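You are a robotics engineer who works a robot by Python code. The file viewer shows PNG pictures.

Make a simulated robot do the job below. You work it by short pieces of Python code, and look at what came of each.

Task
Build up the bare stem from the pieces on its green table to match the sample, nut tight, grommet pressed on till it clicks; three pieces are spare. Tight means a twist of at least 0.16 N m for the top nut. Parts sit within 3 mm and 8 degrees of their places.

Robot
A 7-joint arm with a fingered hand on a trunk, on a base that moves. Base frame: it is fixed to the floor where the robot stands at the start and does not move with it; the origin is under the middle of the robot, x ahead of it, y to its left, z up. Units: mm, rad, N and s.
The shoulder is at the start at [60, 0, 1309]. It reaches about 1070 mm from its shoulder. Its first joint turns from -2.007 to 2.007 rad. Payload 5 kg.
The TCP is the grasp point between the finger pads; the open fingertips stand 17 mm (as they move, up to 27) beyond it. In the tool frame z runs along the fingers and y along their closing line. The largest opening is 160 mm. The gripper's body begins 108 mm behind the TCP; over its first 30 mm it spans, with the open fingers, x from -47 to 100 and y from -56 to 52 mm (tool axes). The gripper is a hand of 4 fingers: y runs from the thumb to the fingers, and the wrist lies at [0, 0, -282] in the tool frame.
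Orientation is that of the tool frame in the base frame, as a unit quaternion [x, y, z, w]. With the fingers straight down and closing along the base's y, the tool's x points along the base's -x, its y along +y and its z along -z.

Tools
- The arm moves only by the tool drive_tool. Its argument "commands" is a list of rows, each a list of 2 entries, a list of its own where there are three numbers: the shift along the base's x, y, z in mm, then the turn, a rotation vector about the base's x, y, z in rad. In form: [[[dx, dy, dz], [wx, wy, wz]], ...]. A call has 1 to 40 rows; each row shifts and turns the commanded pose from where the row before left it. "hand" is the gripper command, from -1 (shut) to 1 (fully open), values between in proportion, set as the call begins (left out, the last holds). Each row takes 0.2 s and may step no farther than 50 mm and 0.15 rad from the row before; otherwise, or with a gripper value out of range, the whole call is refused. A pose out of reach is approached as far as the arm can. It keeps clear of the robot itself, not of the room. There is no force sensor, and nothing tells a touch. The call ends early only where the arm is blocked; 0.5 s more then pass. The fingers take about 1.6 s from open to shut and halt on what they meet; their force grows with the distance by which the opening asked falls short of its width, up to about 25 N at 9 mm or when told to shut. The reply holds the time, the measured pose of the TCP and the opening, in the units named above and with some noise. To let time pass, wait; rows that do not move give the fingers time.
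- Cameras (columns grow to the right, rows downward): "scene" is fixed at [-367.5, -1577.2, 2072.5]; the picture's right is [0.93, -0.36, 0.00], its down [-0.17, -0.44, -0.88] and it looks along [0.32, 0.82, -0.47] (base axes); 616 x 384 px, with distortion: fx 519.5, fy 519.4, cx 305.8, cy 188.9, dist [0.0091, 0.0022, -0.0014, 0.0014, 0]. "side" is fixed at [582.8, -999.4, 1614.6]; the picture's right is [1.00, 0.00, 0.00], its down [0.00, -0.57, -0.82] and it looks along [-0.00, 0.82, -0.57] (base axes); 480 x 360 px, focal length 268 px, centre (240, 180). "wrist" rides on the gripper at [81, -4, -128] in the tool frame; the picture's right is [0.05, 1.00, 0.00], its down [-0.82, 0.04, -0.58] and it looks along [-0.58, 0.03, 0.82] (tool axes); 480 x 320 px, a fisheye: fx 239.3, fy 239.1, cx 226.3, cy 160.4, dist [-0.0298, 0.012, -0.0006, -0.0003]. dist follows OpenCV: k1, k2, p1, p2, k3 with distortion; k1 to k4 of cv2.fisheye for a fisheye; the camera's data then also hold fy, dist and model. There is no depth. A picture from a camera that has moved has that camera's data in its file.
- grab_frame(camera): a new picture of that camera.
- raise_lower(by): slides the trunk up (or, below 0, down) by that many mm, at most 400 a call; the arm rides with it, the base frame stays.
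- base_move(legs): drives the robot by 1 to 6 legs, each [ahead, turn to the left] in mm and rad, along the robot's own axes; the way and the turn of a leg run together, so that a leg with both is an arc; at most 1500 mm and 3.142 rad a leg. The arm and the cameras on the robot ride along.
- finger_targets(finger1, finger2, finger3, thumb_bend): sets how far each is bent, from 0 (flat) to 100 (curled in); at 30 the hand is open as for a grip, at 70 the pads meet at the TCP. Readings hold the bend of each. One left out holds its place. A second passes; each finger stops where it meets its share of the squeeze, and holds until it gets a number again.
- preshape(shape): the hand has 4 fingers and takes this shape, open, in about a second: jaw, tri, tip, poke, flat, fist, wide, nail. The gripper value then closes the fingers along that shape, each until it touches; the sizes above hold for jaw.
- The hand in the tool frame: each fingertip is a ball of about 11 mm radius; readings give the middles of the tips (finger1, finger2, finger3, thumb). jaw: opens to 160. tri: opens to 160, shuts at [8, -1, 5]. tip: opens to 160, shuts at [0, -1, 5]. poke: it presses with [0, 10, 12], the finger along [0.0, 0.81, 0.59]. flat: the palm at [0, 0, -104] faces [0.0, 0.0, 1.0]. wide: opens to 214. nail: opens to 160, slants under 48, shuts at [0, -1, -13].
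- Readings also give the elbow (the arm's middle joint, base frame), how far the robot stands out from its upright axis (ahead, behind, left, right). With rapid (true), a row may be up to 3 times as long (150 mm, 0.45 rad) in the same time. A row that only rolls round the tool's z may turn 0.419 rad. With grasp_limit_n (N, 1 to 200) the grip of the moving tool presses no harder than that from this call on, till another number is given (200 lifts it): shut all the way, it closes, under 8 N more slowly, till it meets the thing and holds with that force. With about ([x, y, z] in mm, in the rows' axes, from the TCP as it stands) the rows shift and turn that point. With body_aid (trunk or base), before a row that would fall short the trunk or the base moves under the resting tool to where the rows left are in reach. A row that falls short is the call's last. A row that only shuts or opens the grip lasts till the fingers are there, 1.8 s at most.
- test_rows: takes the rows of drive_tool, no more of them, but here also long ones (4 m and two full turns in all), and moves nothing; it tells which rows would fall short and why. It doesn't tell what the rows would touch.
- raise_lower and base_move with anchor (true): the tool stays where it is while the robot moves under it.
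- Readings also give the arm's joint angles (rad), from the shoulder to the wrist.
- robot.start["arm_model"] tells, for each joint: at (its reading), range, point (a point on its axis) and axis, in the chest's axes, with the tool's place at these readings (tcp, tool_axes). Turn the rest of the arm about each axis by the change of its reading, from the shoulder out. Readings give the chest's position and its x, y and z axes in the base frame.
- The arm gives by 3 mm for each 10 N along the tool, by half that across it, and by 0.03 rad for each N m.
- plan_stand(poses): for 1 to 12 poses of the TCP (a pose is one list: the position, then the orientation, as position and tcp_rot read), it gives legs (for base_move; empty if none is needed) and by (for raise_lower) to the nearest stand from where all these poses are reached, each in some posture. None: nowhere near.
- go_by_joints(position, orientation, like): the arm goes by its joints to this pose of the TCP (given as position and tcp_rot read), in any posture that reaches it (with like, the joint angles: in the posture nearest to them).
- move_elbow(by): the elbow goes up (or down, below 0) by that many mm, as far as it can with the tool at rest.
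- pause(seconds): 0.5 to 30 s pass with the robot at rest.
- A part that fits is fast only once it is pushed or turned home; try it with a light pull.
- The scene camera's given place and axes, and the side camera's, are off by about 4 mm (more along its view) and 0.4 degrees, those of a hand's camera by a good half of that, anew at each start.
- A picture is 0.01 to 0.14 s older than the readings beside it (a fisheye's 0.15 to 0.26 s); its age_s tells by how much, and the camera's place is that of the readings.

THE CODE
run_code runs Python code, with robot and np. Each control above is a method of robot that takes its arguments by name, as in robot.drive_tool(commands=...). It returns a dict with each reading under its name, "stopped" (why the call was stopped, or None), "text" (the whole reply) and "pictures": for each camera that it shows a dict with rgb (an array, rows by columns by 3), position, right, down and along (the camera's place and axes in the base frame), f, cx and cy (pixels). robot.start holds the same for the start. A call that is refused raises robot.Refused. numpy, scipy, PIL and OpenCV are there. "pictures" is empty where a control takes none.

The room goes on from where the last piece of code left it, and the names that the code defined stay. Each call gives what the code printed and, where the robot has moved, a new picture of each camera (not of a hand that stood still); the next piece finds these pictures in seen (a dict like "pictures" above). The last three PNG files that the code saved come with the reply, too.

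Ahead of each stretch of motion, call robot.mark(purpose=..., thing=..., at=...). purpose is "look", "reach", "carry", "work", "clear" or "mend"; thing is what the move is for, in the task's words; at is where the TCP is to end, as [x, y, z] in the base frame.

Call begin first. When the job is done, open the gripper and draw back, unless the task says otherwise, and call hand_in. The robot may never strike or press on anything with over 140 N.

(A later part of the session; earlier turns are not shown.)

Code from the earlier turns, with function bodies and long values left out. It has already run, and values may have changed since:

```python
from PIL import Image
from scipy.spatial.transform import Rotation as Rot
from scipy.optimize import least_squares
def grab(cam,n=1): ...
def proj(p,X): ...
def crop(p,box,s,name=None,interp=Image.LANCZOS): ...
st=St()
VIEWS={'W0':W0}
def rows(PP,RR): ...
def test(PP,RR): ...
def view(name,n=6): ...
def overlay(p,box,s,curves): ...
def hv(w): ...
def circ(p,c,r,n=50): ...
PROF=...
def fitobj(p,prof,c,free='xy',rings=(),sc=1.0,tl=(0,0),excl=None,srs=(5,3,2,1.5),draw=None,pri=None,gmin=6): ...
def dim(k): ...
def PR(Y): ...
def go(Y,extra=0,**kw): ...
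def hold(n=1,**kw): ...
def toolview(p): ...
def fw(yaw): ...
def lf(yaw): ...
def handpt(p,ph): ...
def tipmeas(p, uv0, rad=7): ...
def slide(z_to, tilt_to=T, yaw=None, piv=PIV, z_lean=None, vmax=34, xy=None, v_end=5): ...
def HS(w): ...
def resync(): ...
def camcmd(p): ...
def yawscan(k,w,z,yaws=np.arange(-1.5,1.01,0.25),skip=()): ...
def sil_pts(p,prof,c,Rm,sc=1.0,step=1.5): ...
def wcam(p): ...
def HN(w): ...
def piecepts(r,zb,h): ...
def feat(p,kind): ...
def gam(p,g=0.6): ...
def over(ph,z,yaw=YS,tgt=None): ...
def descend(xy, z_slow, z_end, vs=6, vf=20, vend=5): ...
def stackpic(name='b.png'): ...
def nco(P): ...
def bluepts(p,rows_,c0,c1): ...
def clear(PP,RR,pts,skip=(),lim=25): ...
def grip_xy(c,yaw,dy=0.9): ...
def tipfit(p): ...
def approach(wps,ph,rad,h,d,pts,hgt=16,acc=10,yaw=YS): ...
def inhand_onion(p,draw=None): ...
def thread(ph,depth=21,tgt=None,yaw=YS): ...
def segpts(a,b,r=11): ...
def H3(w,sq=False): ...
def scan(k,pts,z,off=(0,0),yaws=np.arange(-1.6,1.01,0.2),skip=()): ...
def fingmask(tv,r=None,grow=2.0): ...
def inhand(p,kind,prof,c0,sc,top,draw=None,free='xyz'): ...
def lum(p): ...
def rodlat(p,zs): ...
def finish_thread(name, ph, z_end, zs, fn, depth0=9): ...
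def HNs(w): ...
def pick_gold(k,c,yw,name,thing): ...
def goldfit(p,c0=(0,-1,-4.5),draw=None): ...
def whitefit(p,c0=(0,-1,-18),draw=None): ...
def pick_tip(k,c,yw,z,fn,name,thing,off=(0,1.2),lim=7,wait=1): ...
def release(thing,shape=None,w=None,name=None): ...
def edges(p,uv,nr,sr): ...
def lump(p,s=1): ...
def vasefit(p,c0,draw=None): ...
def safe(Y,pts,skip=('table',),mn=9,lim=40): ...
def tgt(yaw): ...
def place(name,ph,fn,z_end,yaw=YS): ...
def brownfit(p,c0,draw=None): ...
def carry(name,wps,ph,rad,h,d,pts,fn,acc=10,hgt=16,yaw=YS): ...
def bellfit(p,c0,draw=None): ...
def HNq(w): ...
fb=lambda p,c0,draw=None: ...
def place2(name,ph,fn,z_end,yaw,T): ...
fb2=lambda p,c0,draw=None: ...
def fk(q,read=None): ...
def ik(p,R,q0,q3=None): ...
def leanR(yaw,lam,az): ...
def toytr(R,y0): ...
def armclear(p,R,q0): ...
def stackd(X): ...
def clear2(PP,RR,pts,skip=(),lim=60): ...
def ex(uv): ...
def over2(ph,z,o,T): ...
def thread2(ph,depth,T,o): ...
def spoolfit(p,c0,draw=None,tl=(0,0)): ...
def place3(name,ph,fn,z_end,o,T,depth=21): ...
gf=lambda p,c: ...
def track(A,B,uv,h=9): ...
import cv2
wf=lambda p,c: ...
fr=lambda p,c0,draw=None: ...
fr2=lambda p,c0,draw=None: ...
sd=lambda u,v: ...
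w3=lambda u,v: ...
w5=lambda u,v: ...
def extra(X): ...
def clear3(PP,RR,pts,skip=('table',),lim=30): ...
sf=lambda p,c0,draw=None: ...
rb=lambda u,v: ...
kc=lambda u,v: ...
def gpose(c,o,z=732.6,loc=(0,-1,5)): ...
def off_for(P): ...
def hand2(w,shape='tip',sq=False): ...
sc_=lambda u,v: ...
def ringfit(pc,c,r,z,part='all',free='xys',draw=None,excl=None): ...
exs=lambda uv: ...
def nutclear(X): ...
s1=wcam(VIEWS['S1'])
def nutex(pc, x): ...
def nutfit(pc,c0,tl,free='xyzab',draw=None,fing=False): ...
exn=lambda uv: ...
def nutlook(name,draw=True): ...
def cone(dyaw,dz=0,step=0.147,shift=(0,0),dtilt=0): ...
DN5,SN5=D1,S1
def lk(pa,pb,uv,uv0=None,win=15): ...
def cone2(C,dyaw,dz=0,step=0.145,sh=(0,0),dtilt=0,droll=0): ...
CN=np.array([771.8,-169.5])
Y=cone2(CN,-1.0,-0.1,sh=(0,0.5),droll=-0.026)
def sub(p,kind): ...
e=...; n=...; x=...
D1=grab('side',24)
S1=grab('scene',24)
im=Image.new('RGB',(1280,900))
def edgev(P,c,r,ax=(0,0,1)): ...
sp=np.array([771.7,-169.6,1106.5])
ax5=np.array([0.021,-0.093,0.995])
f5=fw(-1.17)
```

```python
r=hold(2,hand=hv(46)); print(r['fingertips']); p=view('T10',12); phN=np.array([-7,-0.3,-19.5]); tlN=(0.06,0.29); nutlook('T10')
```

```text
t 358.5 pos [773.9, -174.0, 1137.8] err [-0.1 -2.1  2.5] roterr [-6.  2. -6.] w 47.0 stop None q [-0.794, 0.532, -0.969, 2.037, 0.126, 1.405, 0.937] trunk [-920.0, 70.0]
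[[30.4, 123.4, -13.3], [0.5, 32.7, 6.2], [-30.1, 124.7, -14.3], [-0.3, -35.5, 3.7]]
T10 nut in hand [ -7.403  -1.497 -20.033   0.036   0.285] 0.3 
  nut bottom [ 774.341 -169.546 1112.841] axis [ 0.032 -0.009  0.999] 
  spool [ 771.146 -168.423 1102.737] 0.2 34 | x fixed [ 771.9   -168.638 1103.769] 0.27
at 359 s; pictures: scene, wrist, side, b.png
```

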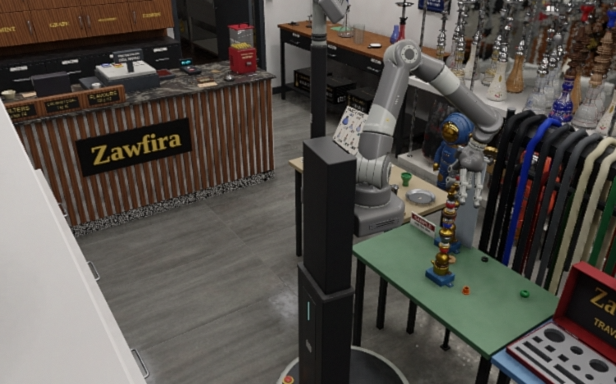

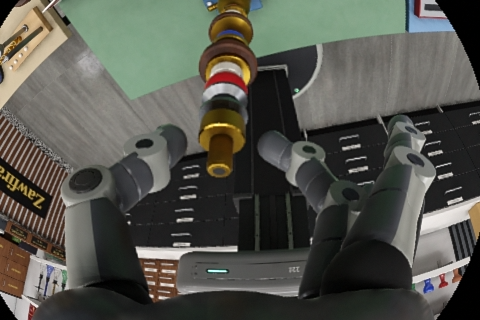

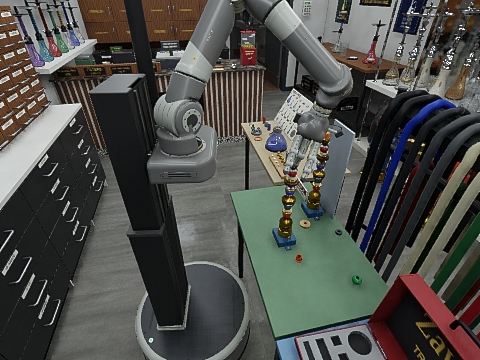

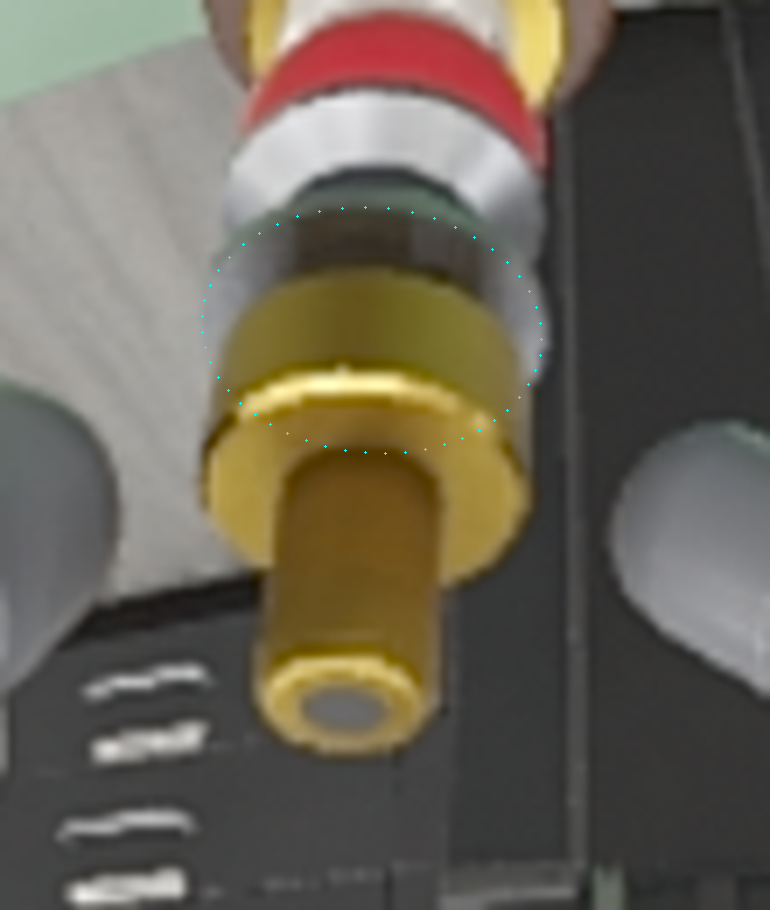

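```python
CN=np.array([771.2,-170.2]); zg=1128.0
robot.mark(purpose="work",thing="top nut",at=[771,-170,1128])
A=np.array([np.r_[st.p+(np.r_[CN,zg]-st.p)*f,st.yaw+0.28*f,st.tilt*(1-f),st.roll*(1-f)] for f in np.linspace(0,1,4)])
def rolls(y0,y1,p0,dz=0,step=0.41):
    n=int(np.ceil(abs(y1-y0)/step)); return np.array([np.r_[p0+[0,0,dz*i/n],y0+(y1-y0)*i/n,0,0] for i in range(n+1)])
B=rolls(A[-1,3],1.0,np.r_[CN,zg]); Y=np.vstack([A,B[1:]])
if test(*PR(Y)):
    r=go(Y,extra=2,hand=hv(50)); print(r['fingertips'],r["joints allow a turn about the tool's z of"]); p=view('U1',12)
    phN=np.array([0,0,-14.5]); tlN=(0,0); nutlook('U1')
    for dz in (0,-0.5):
        Yt=rolls(1.0,0.2,st.p,dz*2)
        try: print(robot.test_rows(commands=rows(*PR(Yt)))['text'][:200])
        except Exception as e: print('refused',e)
```

```text
13 rows: every row is in reach
t 361.7 pos [772.3, -170.0, 1130.3] err [1.1 0.2 2.3] roterr [-1.  2. -4.] w 49.9 stop None q [-0.367, 0.162, -0.311, 2.288, -0.138, 0.815, -2.735] trunk [-920.0, 70.0]
[[29.6, 123.6, -15.1], [0.0, 35.0, 6.0], [-30.0, 124.5, -15.2], [-0.1, -37.2, 4.5]] [6.283, -0.349]
U1 nut in hand [ -1.895  -1.204 -14.125   0.002  -0.013] 0.27 
  nut bottom [ 771.432 -172.066 1112.525] axis [-0.006 -0.012  1.   ] 
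  spool [ 773.7   -168.711 1098.361] 0.44 29 | x fixed [ 771.9   -170.931 1105.925] 0.47
every row is in reach
fingertips at the last pose, as now bent (base frame): [[718.0, -55.0, 1145.0], [765.0, -137.0, 1124.0], [777.0, -42.0, 1145.0], [778.0, -207.0, 1126.0]]
every row is in reach
fingertips at the last pose, as now bent (base frame): [[718.0, -55.0, 1144.0], [765.0, -137.0, 1123.0], [777.0, -42.0, 1144.0], [778.0, -207.0, 1125.0]]
at 362 s; pictures: scene, wrist, side, b.png
```

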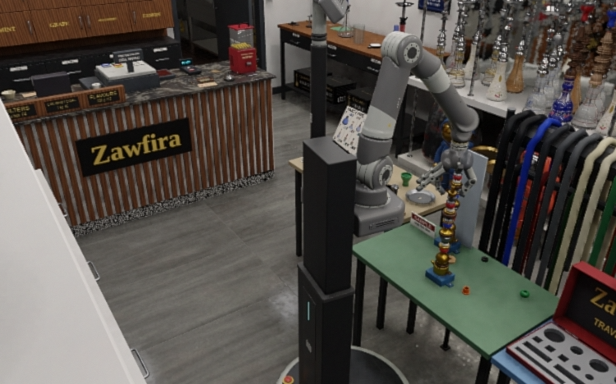

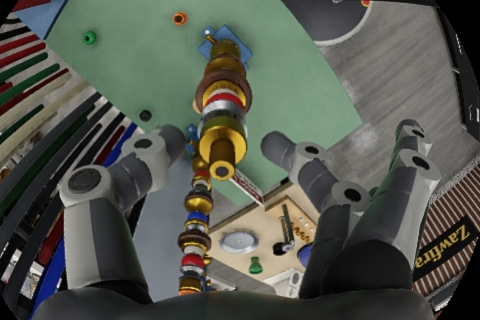

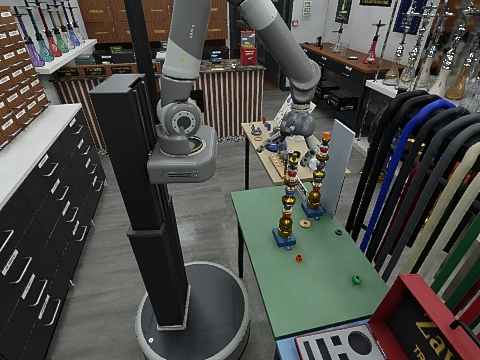

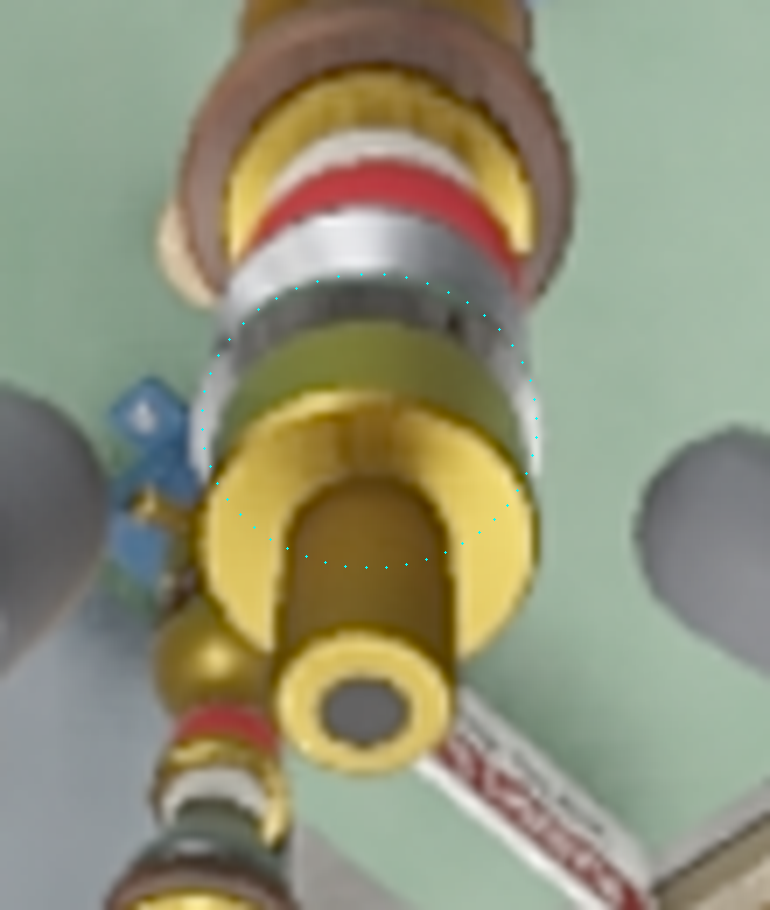

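```python
def gaplook(name,draw='b.png'):
    p=VIEWS[name]; tv=toolview(p); xn,e,n=nutfit(tv,phN,(0,0),fing=True)
    # nut and spool both on the axis x=x0 of the hand frame: heights from the picture alone
    out=[]
    for x0 in (0.0,):
        a=nutfit(tv,[x0,xn[1],xn[2]-2],(xn[3],xn[4]),'yz',fing=True)[0]
        s=fitobj(tv,None,[x0,xn[1],1106.5-p['cmd'][0][2]-2],'yz',[(18.0,-20.4,'near')],srs=(4,3,2,1.5))
        out.append((a[:3].round(2),s[0][:3].round(2),s[1],round(a[2]-s[0][2],2)))
    print(name,'nut',xn,e,'| on axis: nut, spool, gap',out)
    if draw: Image.fromarray(overlay(gam(p),(170,70,280,200),7,[(circ(tv,s[0][:3]+[0,0,-20.4],18.0),(0,255,255))])).save(draw)
phN=np.array([-1.9,-1.2,-14.1]); gaplook('U1',None)
r=go(np.array([np.r_[st.p,1.0,0,0],np.r_[st.p+[0,0,-2.3],1.0,0,0]]),hand=-1,grasp_limit_n=14); print(r['fingertips'])
r=hold(1); print(r['fingertips']); view('U2',8); phN=np.array([-1.9,-1.2,-12]); gaplook('U2',None)
try: r=go(rolls(1.0,-1.05,st.p,-1.5),extra=2)
except robot.Refused as e: print('refused',e); r=go(rolls(1.0,-1.05,st.p,0),extra=2)
print(r['fingertips']); view('U3',10); gaplook('U3')
```

```text
U1 nut [ -1.919  -1.207 -14.087   0.001  -0.013] 0.27 | on axis: nut, spool, gap [(array([  0.  ,  -1.37, -16.67]), array([  0.  ,  -1.3 , -21.06]), 0.16, np.float64(4.39))]
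t 362.4 pos [771.7, -171.1, 1126.4] err [ 0.5 -0.9  0.7] roterr [-3.  1. -7.] w 38.4 stop None q [-0.367, 0.168, -0.311, 2.288, -0.133, 0.808, -2.731] trunk [-920.0, 70.0]
[[29.6, 123.6, -15.1], [-0.5, 28.2, 6.0], [-30.0, 124.5, -15.2], [-0.3, -32.3, 4.0]]
t 363.1 pos [771.6, -170.9, 1126.5] err [ 0.4 -0.7  0.8] roterr [-3.  1. -7.] w 28.6 stop None q [-0.367, 0.168, -0.311, 2.288, -0.133, 0.808, -2.731] trunk [-920.0, 70.0]
[[30.5, 123.7, -14.4], [-0.3, 24.1, 6.0], [-29.6, 123.5, -14.3], [-0.4, -27.1, 3.7]]
U2 nut [ -1.98   -0.761 -12.106   0.003  -0.018] 0.23 | on axis: nut, spool, gap [(array([  0.  ,  -0.84, -14.81]), array([  0.  ,  -1.08, -19.44]), 0.14, np.float64(4.63))]
t 364.9 pos [771.5, -171.1, 1126.1] err [ 0.3 -0.9  1.9] roterr [ 4. -0. -9.] w 27.7 stop None q [-0.668, 0.197, -0.637, 2.29, -0.024, 0.812, -0.784] trunk [-920.0, 70.0]
[[30.9, 96.2, 3.9], [-0.1, 23.2, 5.3], [-30.0, 96.8, 2.7], [0.5, -25.6, 3.7]]
U3 nut [ -1.962  -0.667 -11.95   -0.005  -0.008] 0.24 | on axis: nut, spool, gap [(array([  0.  ,  -0.54, -14.4 ]), array([  0.  ,   0.12, -19.69]), 0.13, np.float64(5.28))]
at 365 s; pictures: scene, wrist, side, b.png
```

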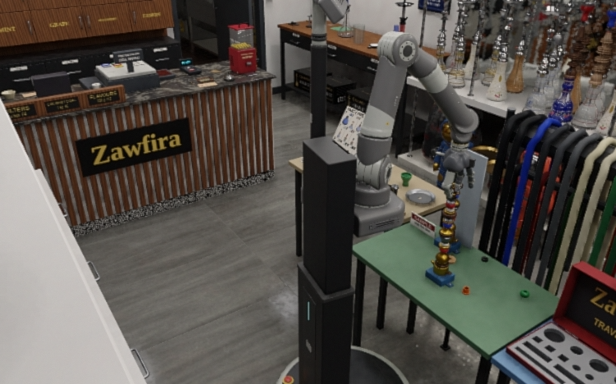

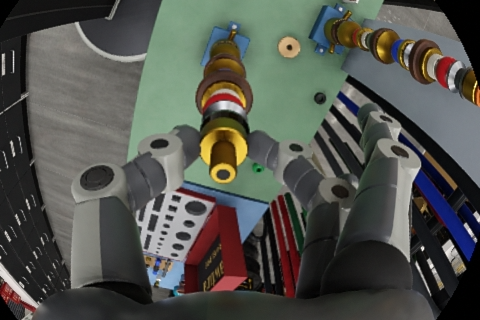

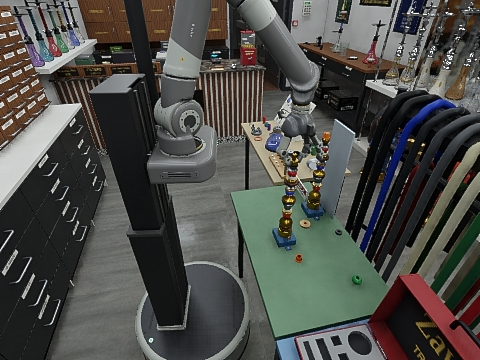

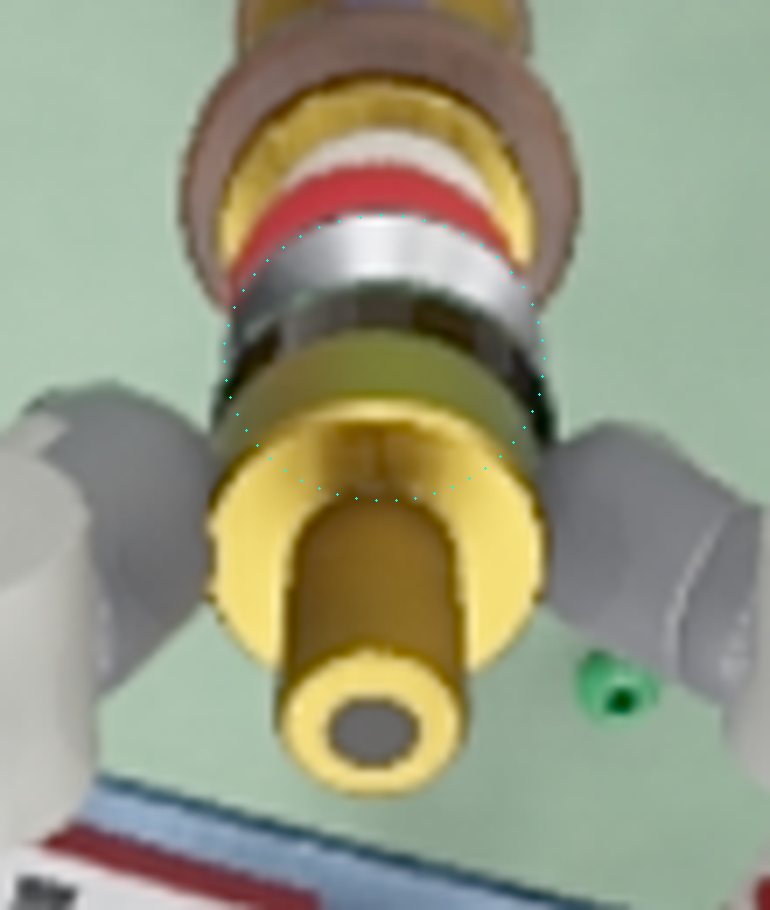

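```python
r=go(rolls(-1.05,-4.7,st.p,-0.8),extra=1); print(r['fingertips'],r["joints allow a turn about the tool's z of"]); view('U4',10); gaplook('U4','a.png')
r=hold(1,hand=hv(46)); print(r['fingertips'])
r=go(rolls(-4.7,1.0,st.p,0),extra=1); print(r['fingertips'],r["joints allow a turn about the tool's z of"]); view('U5',10); gaplook('U5')
```

```text
t 367.2 pos [772.1, -171.4, 1126.8] err [ 0.9 -1.2  3.4] roterr [  4.   4. -12.] w 27.3 stop None q [-1.292, 0.712, -1.468, 2.286, 0.567, 1.169, 2.128] trunk [-920.0, 70.0]
[[30.0, 94.9, 6.0], [-0.1, 23.2, 5.3], [-29.4, 95.6, 3.8], [0.5, -25.6, 3.7]] [2.094, -5.934]
U4 nut [ -1.92   -0.821 -12.358   0.003  -0.009] 0.22 | on axis: nut, spool, gap [(array([  0.  ,  -0.78, -14.89]), array([  0.  ,  -1.13, -19.03]), 0.17, np.float64(4.14))]
t 368.7 pos [772.3, -170.1, 1125.0] err [1.1 0.1 1.6] roterr [-3.  6. -4.] w 45.3 stop None q [-1.29, 0.712, -1.466, 2.286, 0.569, 1.166, 2.122] trunk [-920.0, 70.0]
[[29.8, 123.2, -14.1], [0.5, 32.9, 6.1], [-30.0, 123.3, -14.3], [0.2, -34.7, 3.5]]
t 372.1 pos [772.4, -170.3, 1125.2] err [ 1.2 -0.1  1.8] roterr [4. 5. 2.] w 45.5 stop None q [-0.354, 0.173, -0.304, 2.288, -0.122, 0.805, -2.752] trunk [-920.0, 70.0]
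[[30.4, 124.1, -15.7], [0.5, 32.9, 6.1], [-30.4, 124.7, -14.4], [-0.3, -36.5, 3.9]] [6.283, -0.349]
U5 nut [ -1.961  -0.763 -11.22   -0.005  -0.01 ] 0.21 | on axis: nut, spool, gap [(array([  0.  ,  -0.82, -13.81]), array([  0.  ,  -0.93, -17.86]), 0.11, np.float64(4.05))]
at 372 s; pictures: scene, wrist, side, a.png, b.png
```

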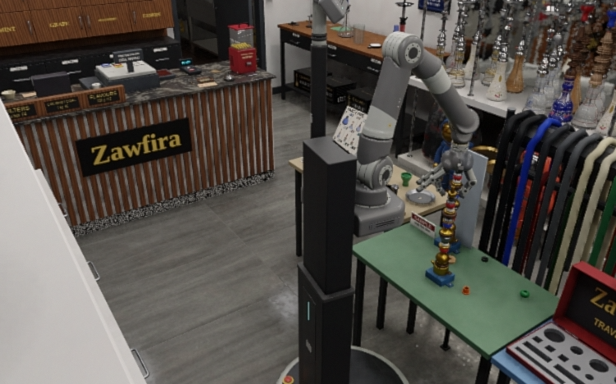

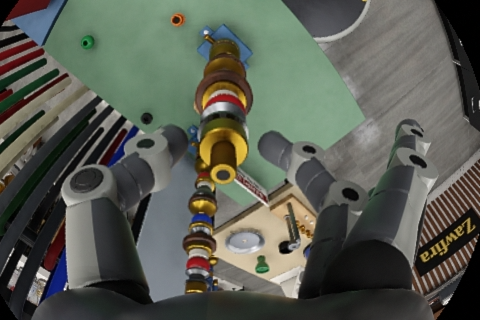

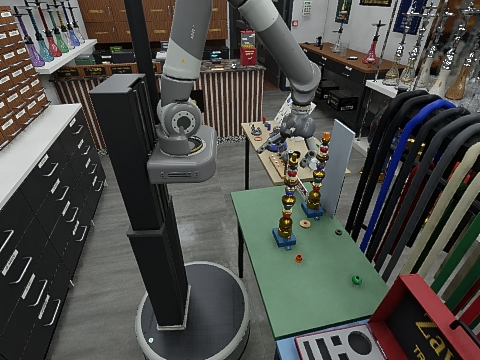

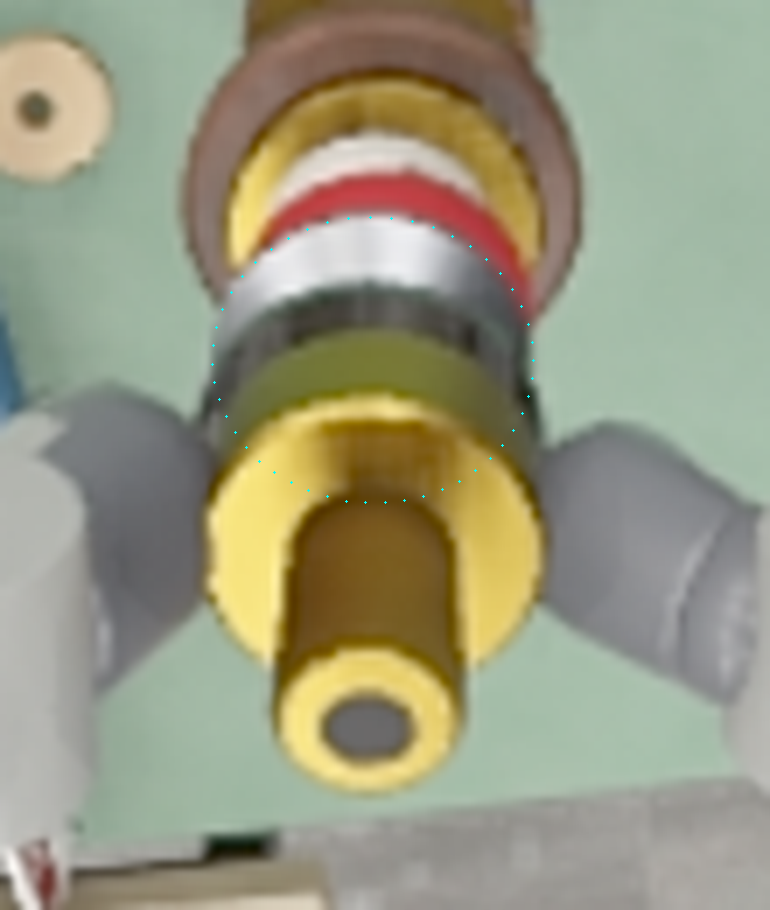

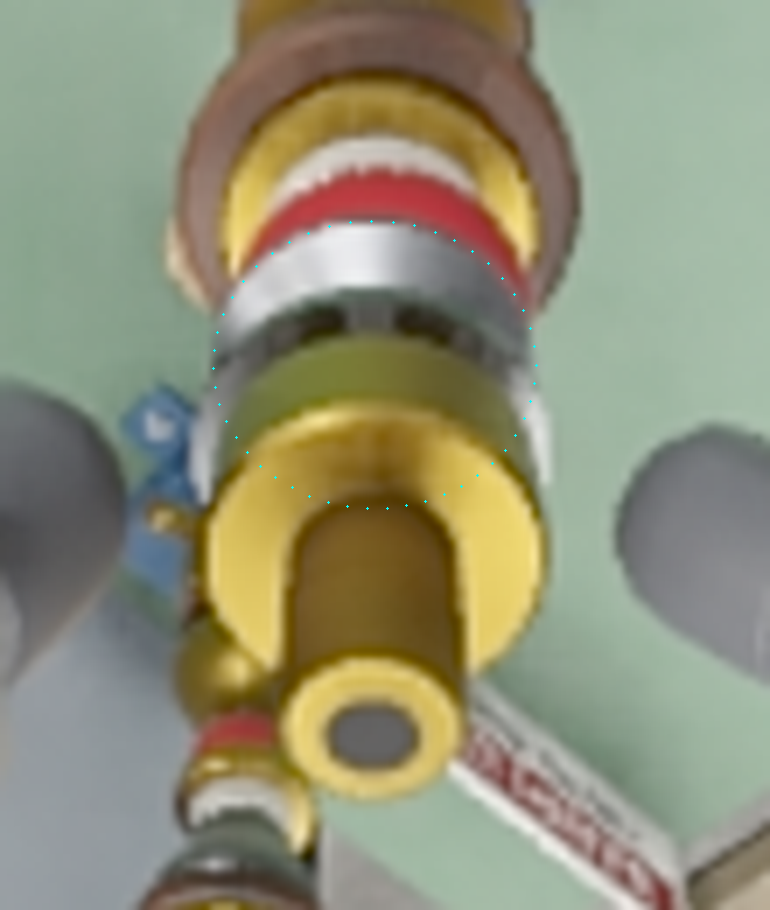

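```python
D1=grab('side',24); S1=grab('scene',24); DU5,SU5=D1,S1
im=Image.new('RGB',(1280,900)); im.paste(crop(gam(D1,0.8),(278,138,310,183),20,interp=Image.BICUBIC),(0,0)); im.paste(crop(gam(DN5,0.8),(278,138,310,183),20,interp=Image.BICUBIC),(640,0)); im.save('c.png')
for u in (293,294,295): print(u,[(v,tuple(D1['rgbf'][v,u].round().astype(int).tolist())) for v in range(158,174)])
print([(v,[int(D1['rgbf'][v,u].mean()) for u in range(291,299)]) for v in range(150,158)])
for gp in (0,3,6):
    c=np.r_[771.1,-170.0,1106.5+gp]; print(gp,edgev(D1,c+[0,0,0.5],15.6)[1]-0.9,edgev(D1,c+[0,0,15.3],15.4)[1]-0.9,proj(D1,c+[0,0,39.6])[0,1]-0.6)
```

```text
293 [(158, (66, 47, 8)), (159, (61, 42, 1)), (160, (35, 16, 0)), (161, (91, 69, 9)), (162, (213, 190, 126)), (163, (64, 44, 0)), (164, (54, 39, 4)), (165, (56, 45, 25)), (166, (11, 6, 0)), (167, (35, 35, 34)), (168, (23, 25, 26)), (169, (22, 24, 26)), (170, (120, 120, 122)), (171, (112, 94, 96)), (172, (101, 46, 48)), (173, (127, 38, 42))]
294 [(158, (62, 43, 6)), (159, (59, 41, 3)), (160, (32, 13, 0)), (161, (84, 63, 4)), (162, (187, 164, 100)), (163, (56, 36, 0)), (164, (49, 34, 2)), (165, (47, 38, 21)), (166, (54, 51, 45)), (167, (32, 32, 32)), (168, (17, 18, 20)), (169, (25, 28, 31)), (170, (117, 117, 120)), (171, (113, 94, 96)), (172, (101, 43, 46)), (173, (126, 37, 40))]
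295 [(158, (50, 32, 0)), (159, (55, 37, 0)), (160, (56, 36, 0)), (161, (129, 107, 45)), (162, (154, 132, 69)), (163, (46, 28, 0)), (164, (39, 26, 1)), (165, (68, 62, 51)), (166, (121, 121, 118)), (167, (36, 37, 36)), (168, (21, 23, 23)), (169, (118, 121, 124)), (170, (173, 173, 176)), (171, (115, 96, 97)), (172, (83, 29, 29)), (173, (95, 18, 17))]
[(150, [204, 170, 171, 184, 193, 192, 188, 193]), (151, [139, 218, 168, 39, 29, 31, 34, 102]), (152, [230, 198, 57, 19, 4, 0, 0, 7]), (153, [41, 39, 121, 165, 87, 43, 1, 0]), (154, [17, 60, 199, 141, 191, 170, 44, 22]), (155, [29, 35, 49, 69, 82, 50, 8, 6]), (156, [71, 51, 40, 36, 31, 54, 9, 2]), (157, [125, 41, 40, 37, 29, 43, 2, 17])]
0 166.34 162.76999999999998 154.9174387999096
3 165.63 162.04 154.17464956966487
6 164.91 161.31 153.42917339111574
at 372 s; pictures: c.png
```

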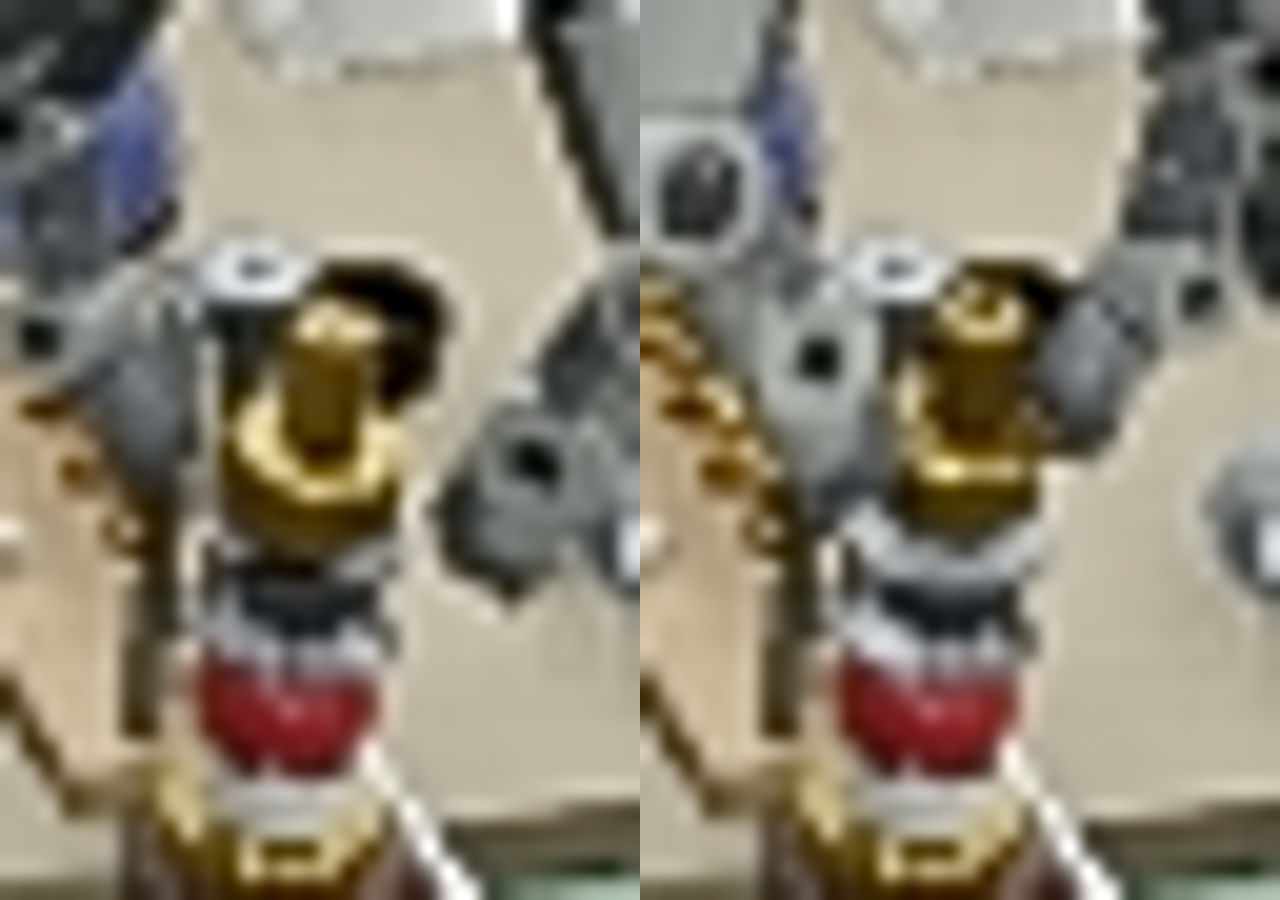

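```python
phN=np.array([-1.9,-0.8,-11.5])
r=hold(1,hand=-1,grasp_limit_n=14); print(r['fingertips'])
if r['grip_width']>30: r=hold(1); print(r['fingertips'])
Y=rolls(1.0,-4.7,st.p,0); Y[1:,2]-=np.linspace(0.8,1.8,len(Y)-1)
r=go(Y,extra=1); print(r['fingertips']); view('U6',10); gaplook('U6')
```

```text
t 373.6 pos [770.6, -170.7, 1123.7] err [-0.6 -0.5  0.3] roterr [ 5.  3. -3.] w 28.6 stop None q [-0.356, 0.175, -0.304, 2.288, -0.12, 0.803, -2.745] trunk [-920.0, 70.0]
[[29.7, 113.9, -5.8], [0.4, 22.9, 5.9], [-29.8, 112.1, -5.1], [0.1, -25.4, 4.5]]
t 376.9 pos [772.9, -170.5, 1124.4] err [ 1.7 -0.3  2.8] roterr [ -1.   4. -12.] w 28.2 stop None q [-1.29, 0.714, -1.464, 2.288, 0.571, 1.162, 2.129] trunk [-920.0, 70.0]
[[29.5, 94.6, 4.0], [0.4, 22.9, 5.9], [-30.7, 108.2, -2.1], [0.1, -25.4, 4.5]]
U6 nut [ -2.299  -0.873 -10.054   0.002  -0.02 ] 0.29 | on axis: nut, spool, gap [(array([  0.  ,  -0.93, -13.16]), array([  0.  ,  -1.75, -17.22]), 0.13, np.float64(4.07))]
at 377 s; pictures: scene, wrist, side, b.png
```

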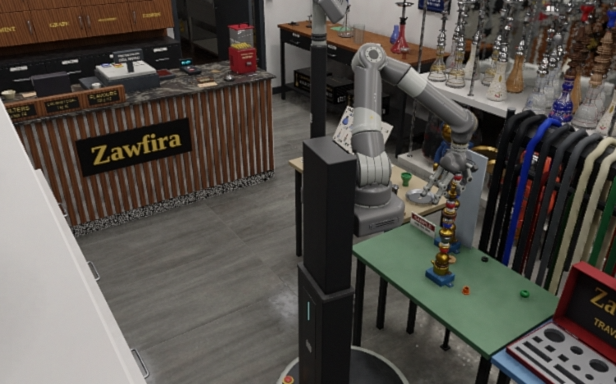

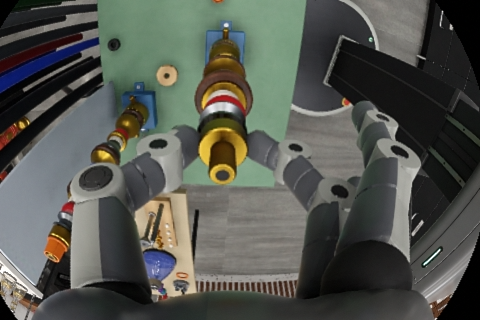

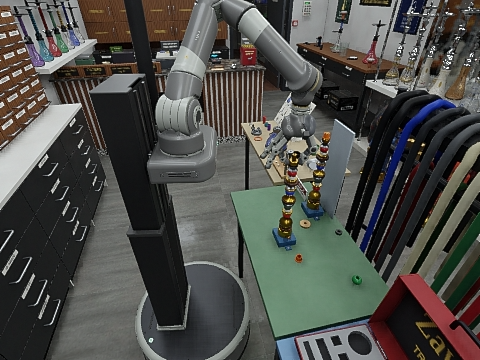

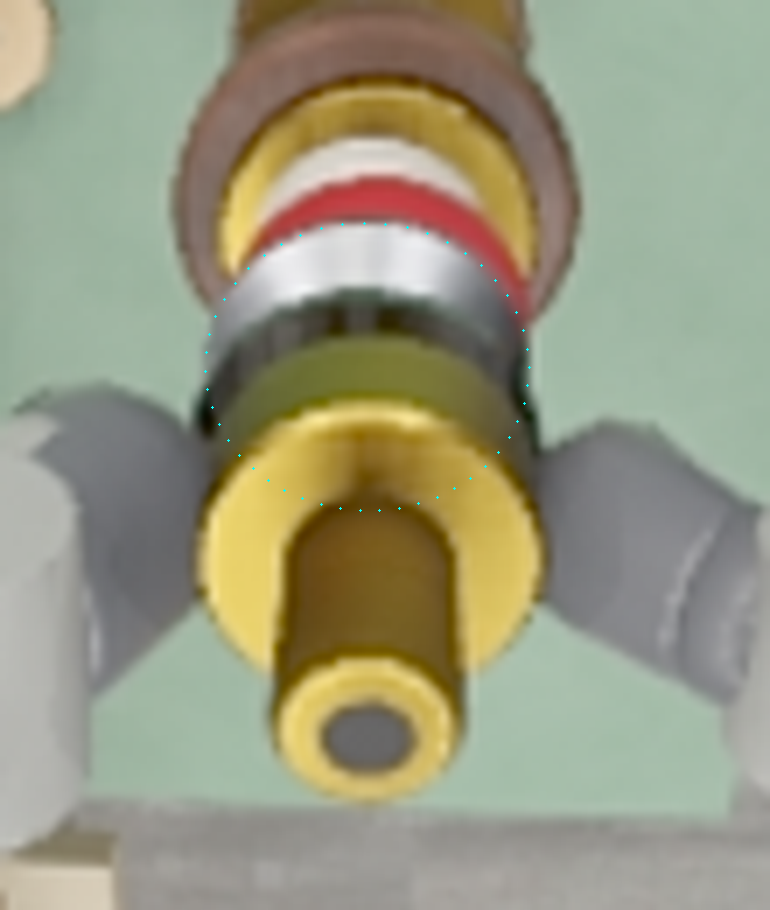

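```python
o1=(st.yaw,0,0); z0=st.p[2]
r=go(np.array([np.r_[st.p+[0,0,z],o1] for z in (0,2,4,5.5)]),extra=2); print(r['fingertips']); view('U7',10); gaplook('U7')
```

```text
t 377.9 pos [772.1, -171.5, 1126.0] err [ 0.9 -1.3 -1.1] roterr [-0.  6. -5.] w 27.2 stop None q [-1.295, 0.709, -1.47, 2.286, 0.56, 1.168, 2.126] trunk [-920.0, 70.0]
[[29.5, 94.6, 4.0], [0.4, 22.9, 5.9], [-30.7, 108.2, -2.1], [0.1, -25.4, 4.5]]
U7 nut [ -2.156  -0.967 -12.63   -0.002  -0.012] 0.24 | on axis: nut, spool, gap [(array([  0.  ,  -0.96, -15.43]), array([  0.  ,  -1.76, -18.81]), 0.21, np.float64(3.38))]
at 378 s; pictures: scene, wrist, side, b.png
```

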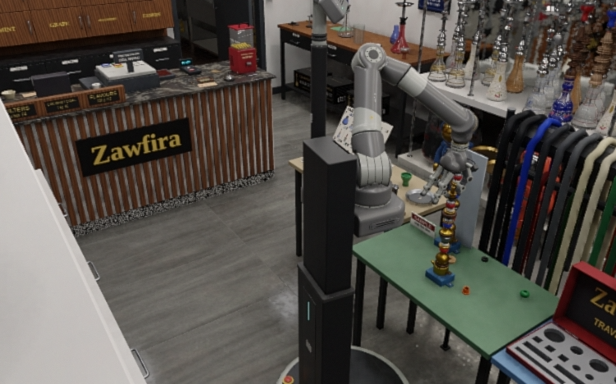

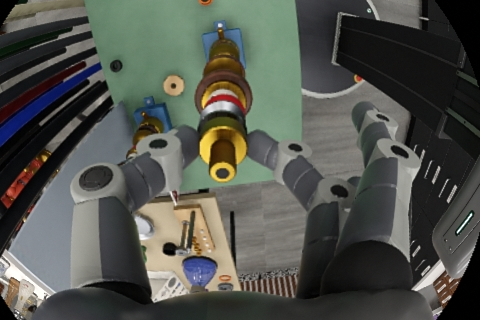

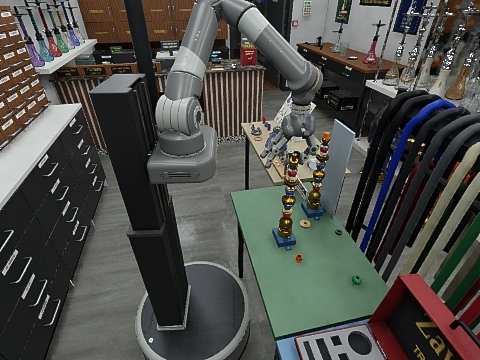

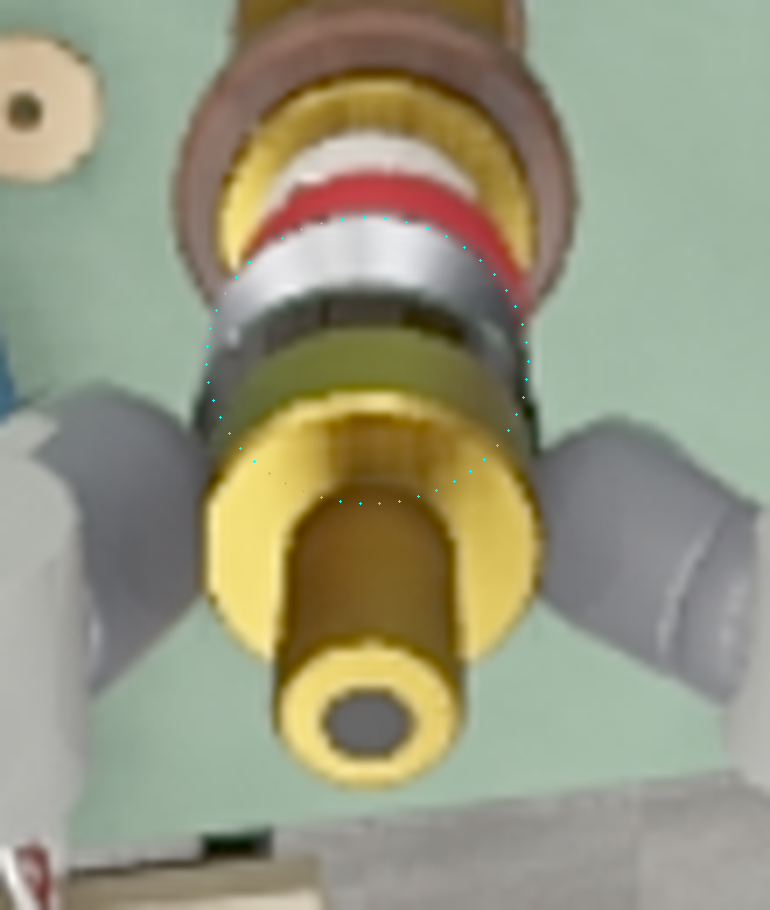

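```python
r=go(np.array([np.r_[st.p,o1],np.r_[st.p+[0,0,-3.7],o1]]),hand=hv(46)); print(r['fingertips'])
if r['grip_width']<40: r=hold(1); print(r['fingertips'])
r=go(rolls(-4.7,1.0,st.p,0),extra=2); view('U8',10); gaplook('U8')
D1=grab('side',24); S1=grab('scene',24); DU8,SU8=D1,S1
def vshift(A,B,box):
    u0,v0,u1,v1=box; a=A['rgbf']; b=B['rgbf']; best=None
    ga=a[v0:v1,u0:u1]
    def f(x):
        M=np.float32([[1,0,-x[0]],[0,1,-x[1]]]); from scipy.ndimage import shift as nsh
        w=nsh(b[v0-6:v1+6,u0-6:u1+6],(-x[1],-x[0],0),order=3)[6:-6,6:-6]; return (cv2.GaussianBlur(w,(0,0),0.7)*x[2]-cv2.GaussianBlur(ga,(0,0),0.7)).ravel()
    s=least_squares(f,[0,0.1,1],diff_step=1e-2,x_scale=[.1,.1,.05]); return s.x
print('spigot',vshift(DU5,DU8,(292,151,297,158)),'body',vshift(DU5,DU8,(291,158,297,165)),'bead',vshift(DU5,DU8,(288,169,297,179)))
for u in (293,294,295): print(u,[(v,int(DU5['rgbf'][v,u].mean()),int(D1['rgbf'][v,u].mean())) for v in list(range(151,157))+list(range(159,168))])
im=Image.new('RGB',(1280,900)); im.paste(crop(gam(DU5,0.8),(278,138,310,183),20,interp=Image.BICUBIC),(0,0)); im.paste(crop(gam(DU8,0.8),(278,138,310,183),20,interp=Image.BICUBIC),(640,0)); im.save('c.png')
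```

```text
t 378.6 pos [772.4, -171.3, 1126.1] err [ 1.2 -1.1  2.7] roterr [-0.  3. -5.] w 31.6 stop None q [-1.293, 0.709, -1.47, 2.285, 0.562, 1.166, 2.126] trunk [-920.0, 70.0]
[[29.5, 94.6, 4.0], [-0.1, 26.8, 6.6], [-30.7, 108.2, -2.1], [0.7, -28.6, 3.3]]
t 379.3 pos [771.9, -170.9, 1124.4] err [ 0.7 -0.7  1. ] roterr [-0.  3. -5.] w 45.0 stop None q [-1.293, 0.709, -1.468, 2.288, 0.564, 1.164, 2.124] trunk [-920.0, 70.0]
[[30.4, 121.3, -13.5], [-0.3, 33.4, 6.3], [-28.6, 122.4, -13.2], [0.3, -35.1, 4.0]]
t 382.8 pos [771.7, -171.0, 1124.4] err [ 0.5 -0.8  1. ] roterr [-1.  2. -6.] w 45.2 stop None q [-0.349, 0.171, -0.293, 2.292, -0.131, 0.801, -2.731] trunk [-920.0, 70.0]
U8 nut [ -1.539  -1.428 -11.377   0.001  -0.02 ] 0.23 | on axis: nut, spool, gap [(array([  0.  ,  -1.52, -13.51]), array([  0.  ,  -1.41, -15.65]), 0.16, np.float64(2.14))]
spigot [-0.059  0.122  0.997] body [-0.132  0.181  0.933] bead [-0.005 -0.001  0.995]
293 [(151, 168, 179), (152, 57, 71), (153, 121, 134), (154, 199, 188), (155, 49, 76), (156, 40, 15), (159, 34, 16), (160, 17, 6), (161, 56, 40), (162, 176, 180), (163, 36, 34), (164, 32, 28), (165, 41, 37), (166, 5, 11), (167, 34, 33)]
294 [(151, 39, 41), (152, 19, 2), (153, 165, 63), (154, 141, 107), (155, 69, 113), (156, 36, 23), (159, 34, 17), (160, 14, 8), (161, 50, 51), (162, 150, 125), (163, 30, 26), (164, 28, 27), (165, 35, 32), (166, 49, 42), (167, 32, 32)]
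295 [(151, 29, 28), (152, 4, 10), (153, 87, 114), (154, 191, 202), (155, 82, 138), (156, 31, 26), (159, 30, 29), (160, 30, 37), (161, 93, 184), (162, 118, 148), (163, 24, 26), (164, 22, 20), (165, 60, 23), (166, 119, 55), (167, 36, 30)]
at 383 s; pictures: scene, wrist, side, b.png, c.png
```

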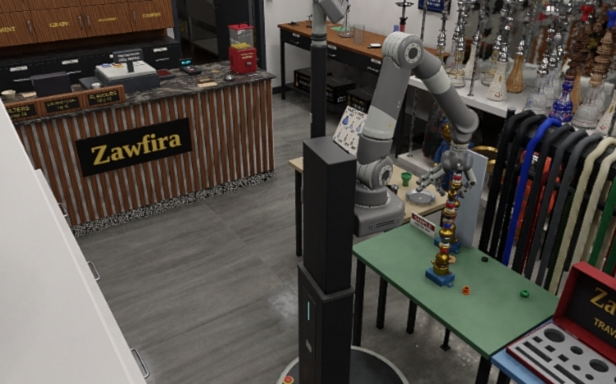

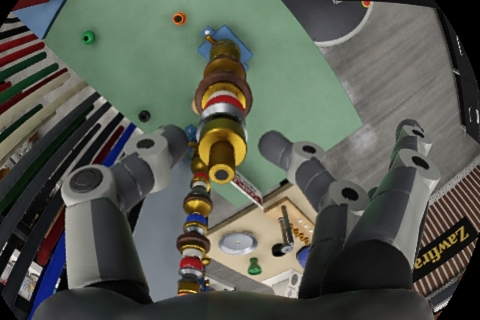

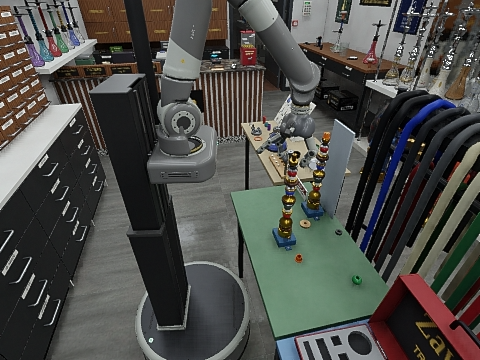

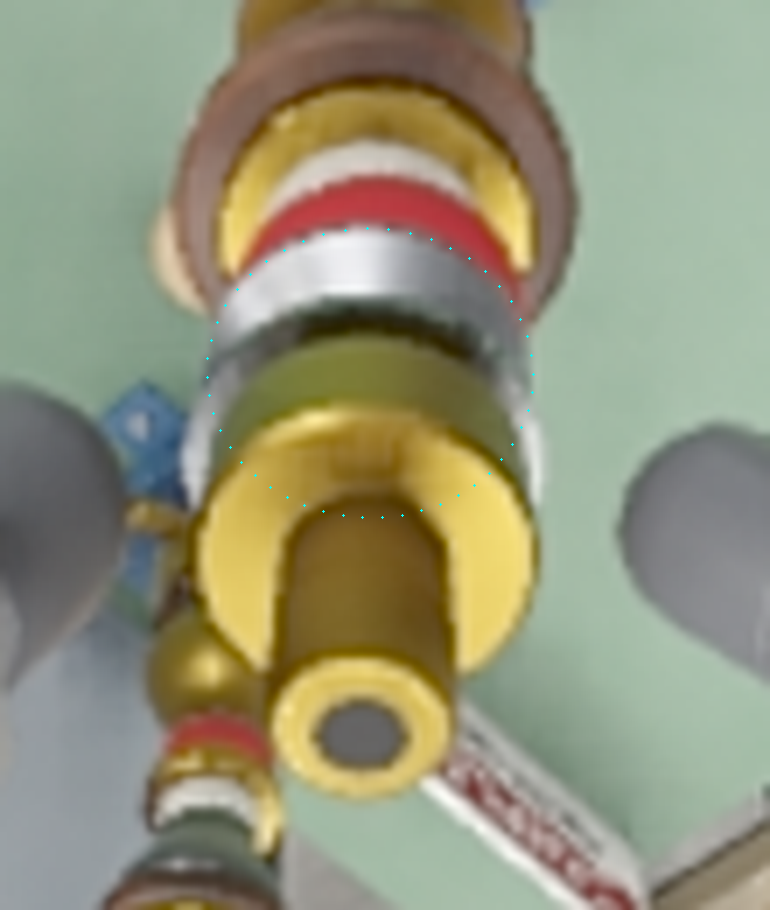

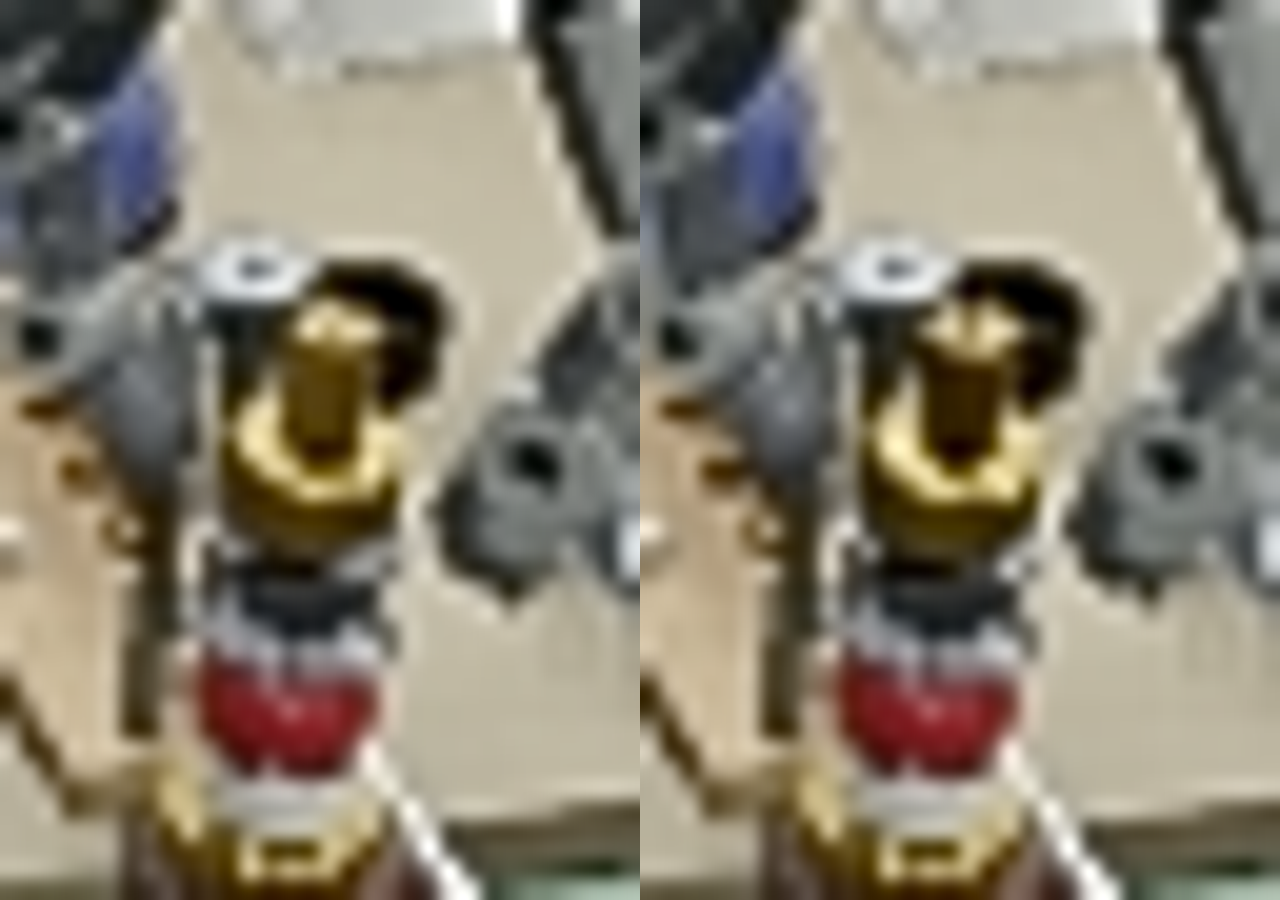

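```python
def grip(lim=14):
    r=hold(1,hand=-1,grasp_limit_n=lim)
    if r['grip_width']>30.5: r=hold(1)
    print(r['fingertips']); return r
def ungrip(w=44):
    r=hold(1,hand=hv(w))
    if r['grip_width']<38: r=hold(1)
    return r
ZG=st.p[2]; print(ZG)
grip(); r=go(rolls(1.0,-4.7,st.p,-1.2),extra=2); view('U9',10); gaplook('U9','a.png')
ungrip(); r=go(rolls(-4.7,1.0,st.p,1.2),extra=2); view('U10',10); gaplook('U10')
D1=grab('side',24); DU10=D1; print('spigot',vshift(DU8,D1,(292,151,297,158)),'body',vshift(DU8,D1,(291,158,297,165)))
```

```text
1123.4
t 384.1 pos [771.6, -171.1, 1124.1] err [ 0.4 -0.9  0.7] roterr [ -1.   2. -10.] w 28.3 stop None q [-0.351, 0.173, -0.295, 2.292, -0.131, 0.801, -2.728] trunk [-920.0, 70.0]
[[30.2, 119.9, -10.6], [0.0, 22.8, 5.9], [-29.5, 120.6, -10.5], [0.7, -27.2, 3.5]]
t 387.5 pos [771.3, -170.8, 1123.9] err [ 0.1 -0.6  1.7] roterr [  0.   0. -10.] w 26.5 stop None q [-1.292, 0.689, -1.456, 2.292, 0.56, 1.138, 2.15] trunk [-920.0, 70.0]
U9 nut [ -1.958  -1.05  -12.031   0.003  -0.015] 0.2 | on axis: nut, spool, gap [(array([  0.  ,  -1.06, -14.71]), array([  0.  ,  -1.69, -16.1 ]), 0.21, np.float64(1.38))]
t 389.0 pos [771.3, -170.5, 1124.0] err [ 0.1 -0.3  1.8] roterr [-3. -0. -4.] w 43.0 stop None q [-1.29, 0.688, -1.454, 2.292, 0.559, 1.136, 2.149] trunk [-920.0, 70.0]
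t 392.5 pos [771.0, -171.6, 1125.4] err [-0.2 -1.4  2. ] roterr [ 4.  0. -3.] w 42.9 stop None q [-0.354, 0.175, -0.302, 2.29, -0.124, 0.801, -2.744] trunk [-920.0, 70.0]
U10 nut [ -1.847  -0.804 -12.411  -0.001  -0.016] 0.23 | on axis: nut, spool, gap [(array([  0.  ,  -0.88, -14.98]), array([  0.  ,  -0.86, -16.39]), 0.17, np.float64(1.42))]
spigot [-0.171  0.599  1.127] body [-0.048 -0.023  1.038]
at 392 s; pictures: scene, wrist, side, a.png, b.png
```

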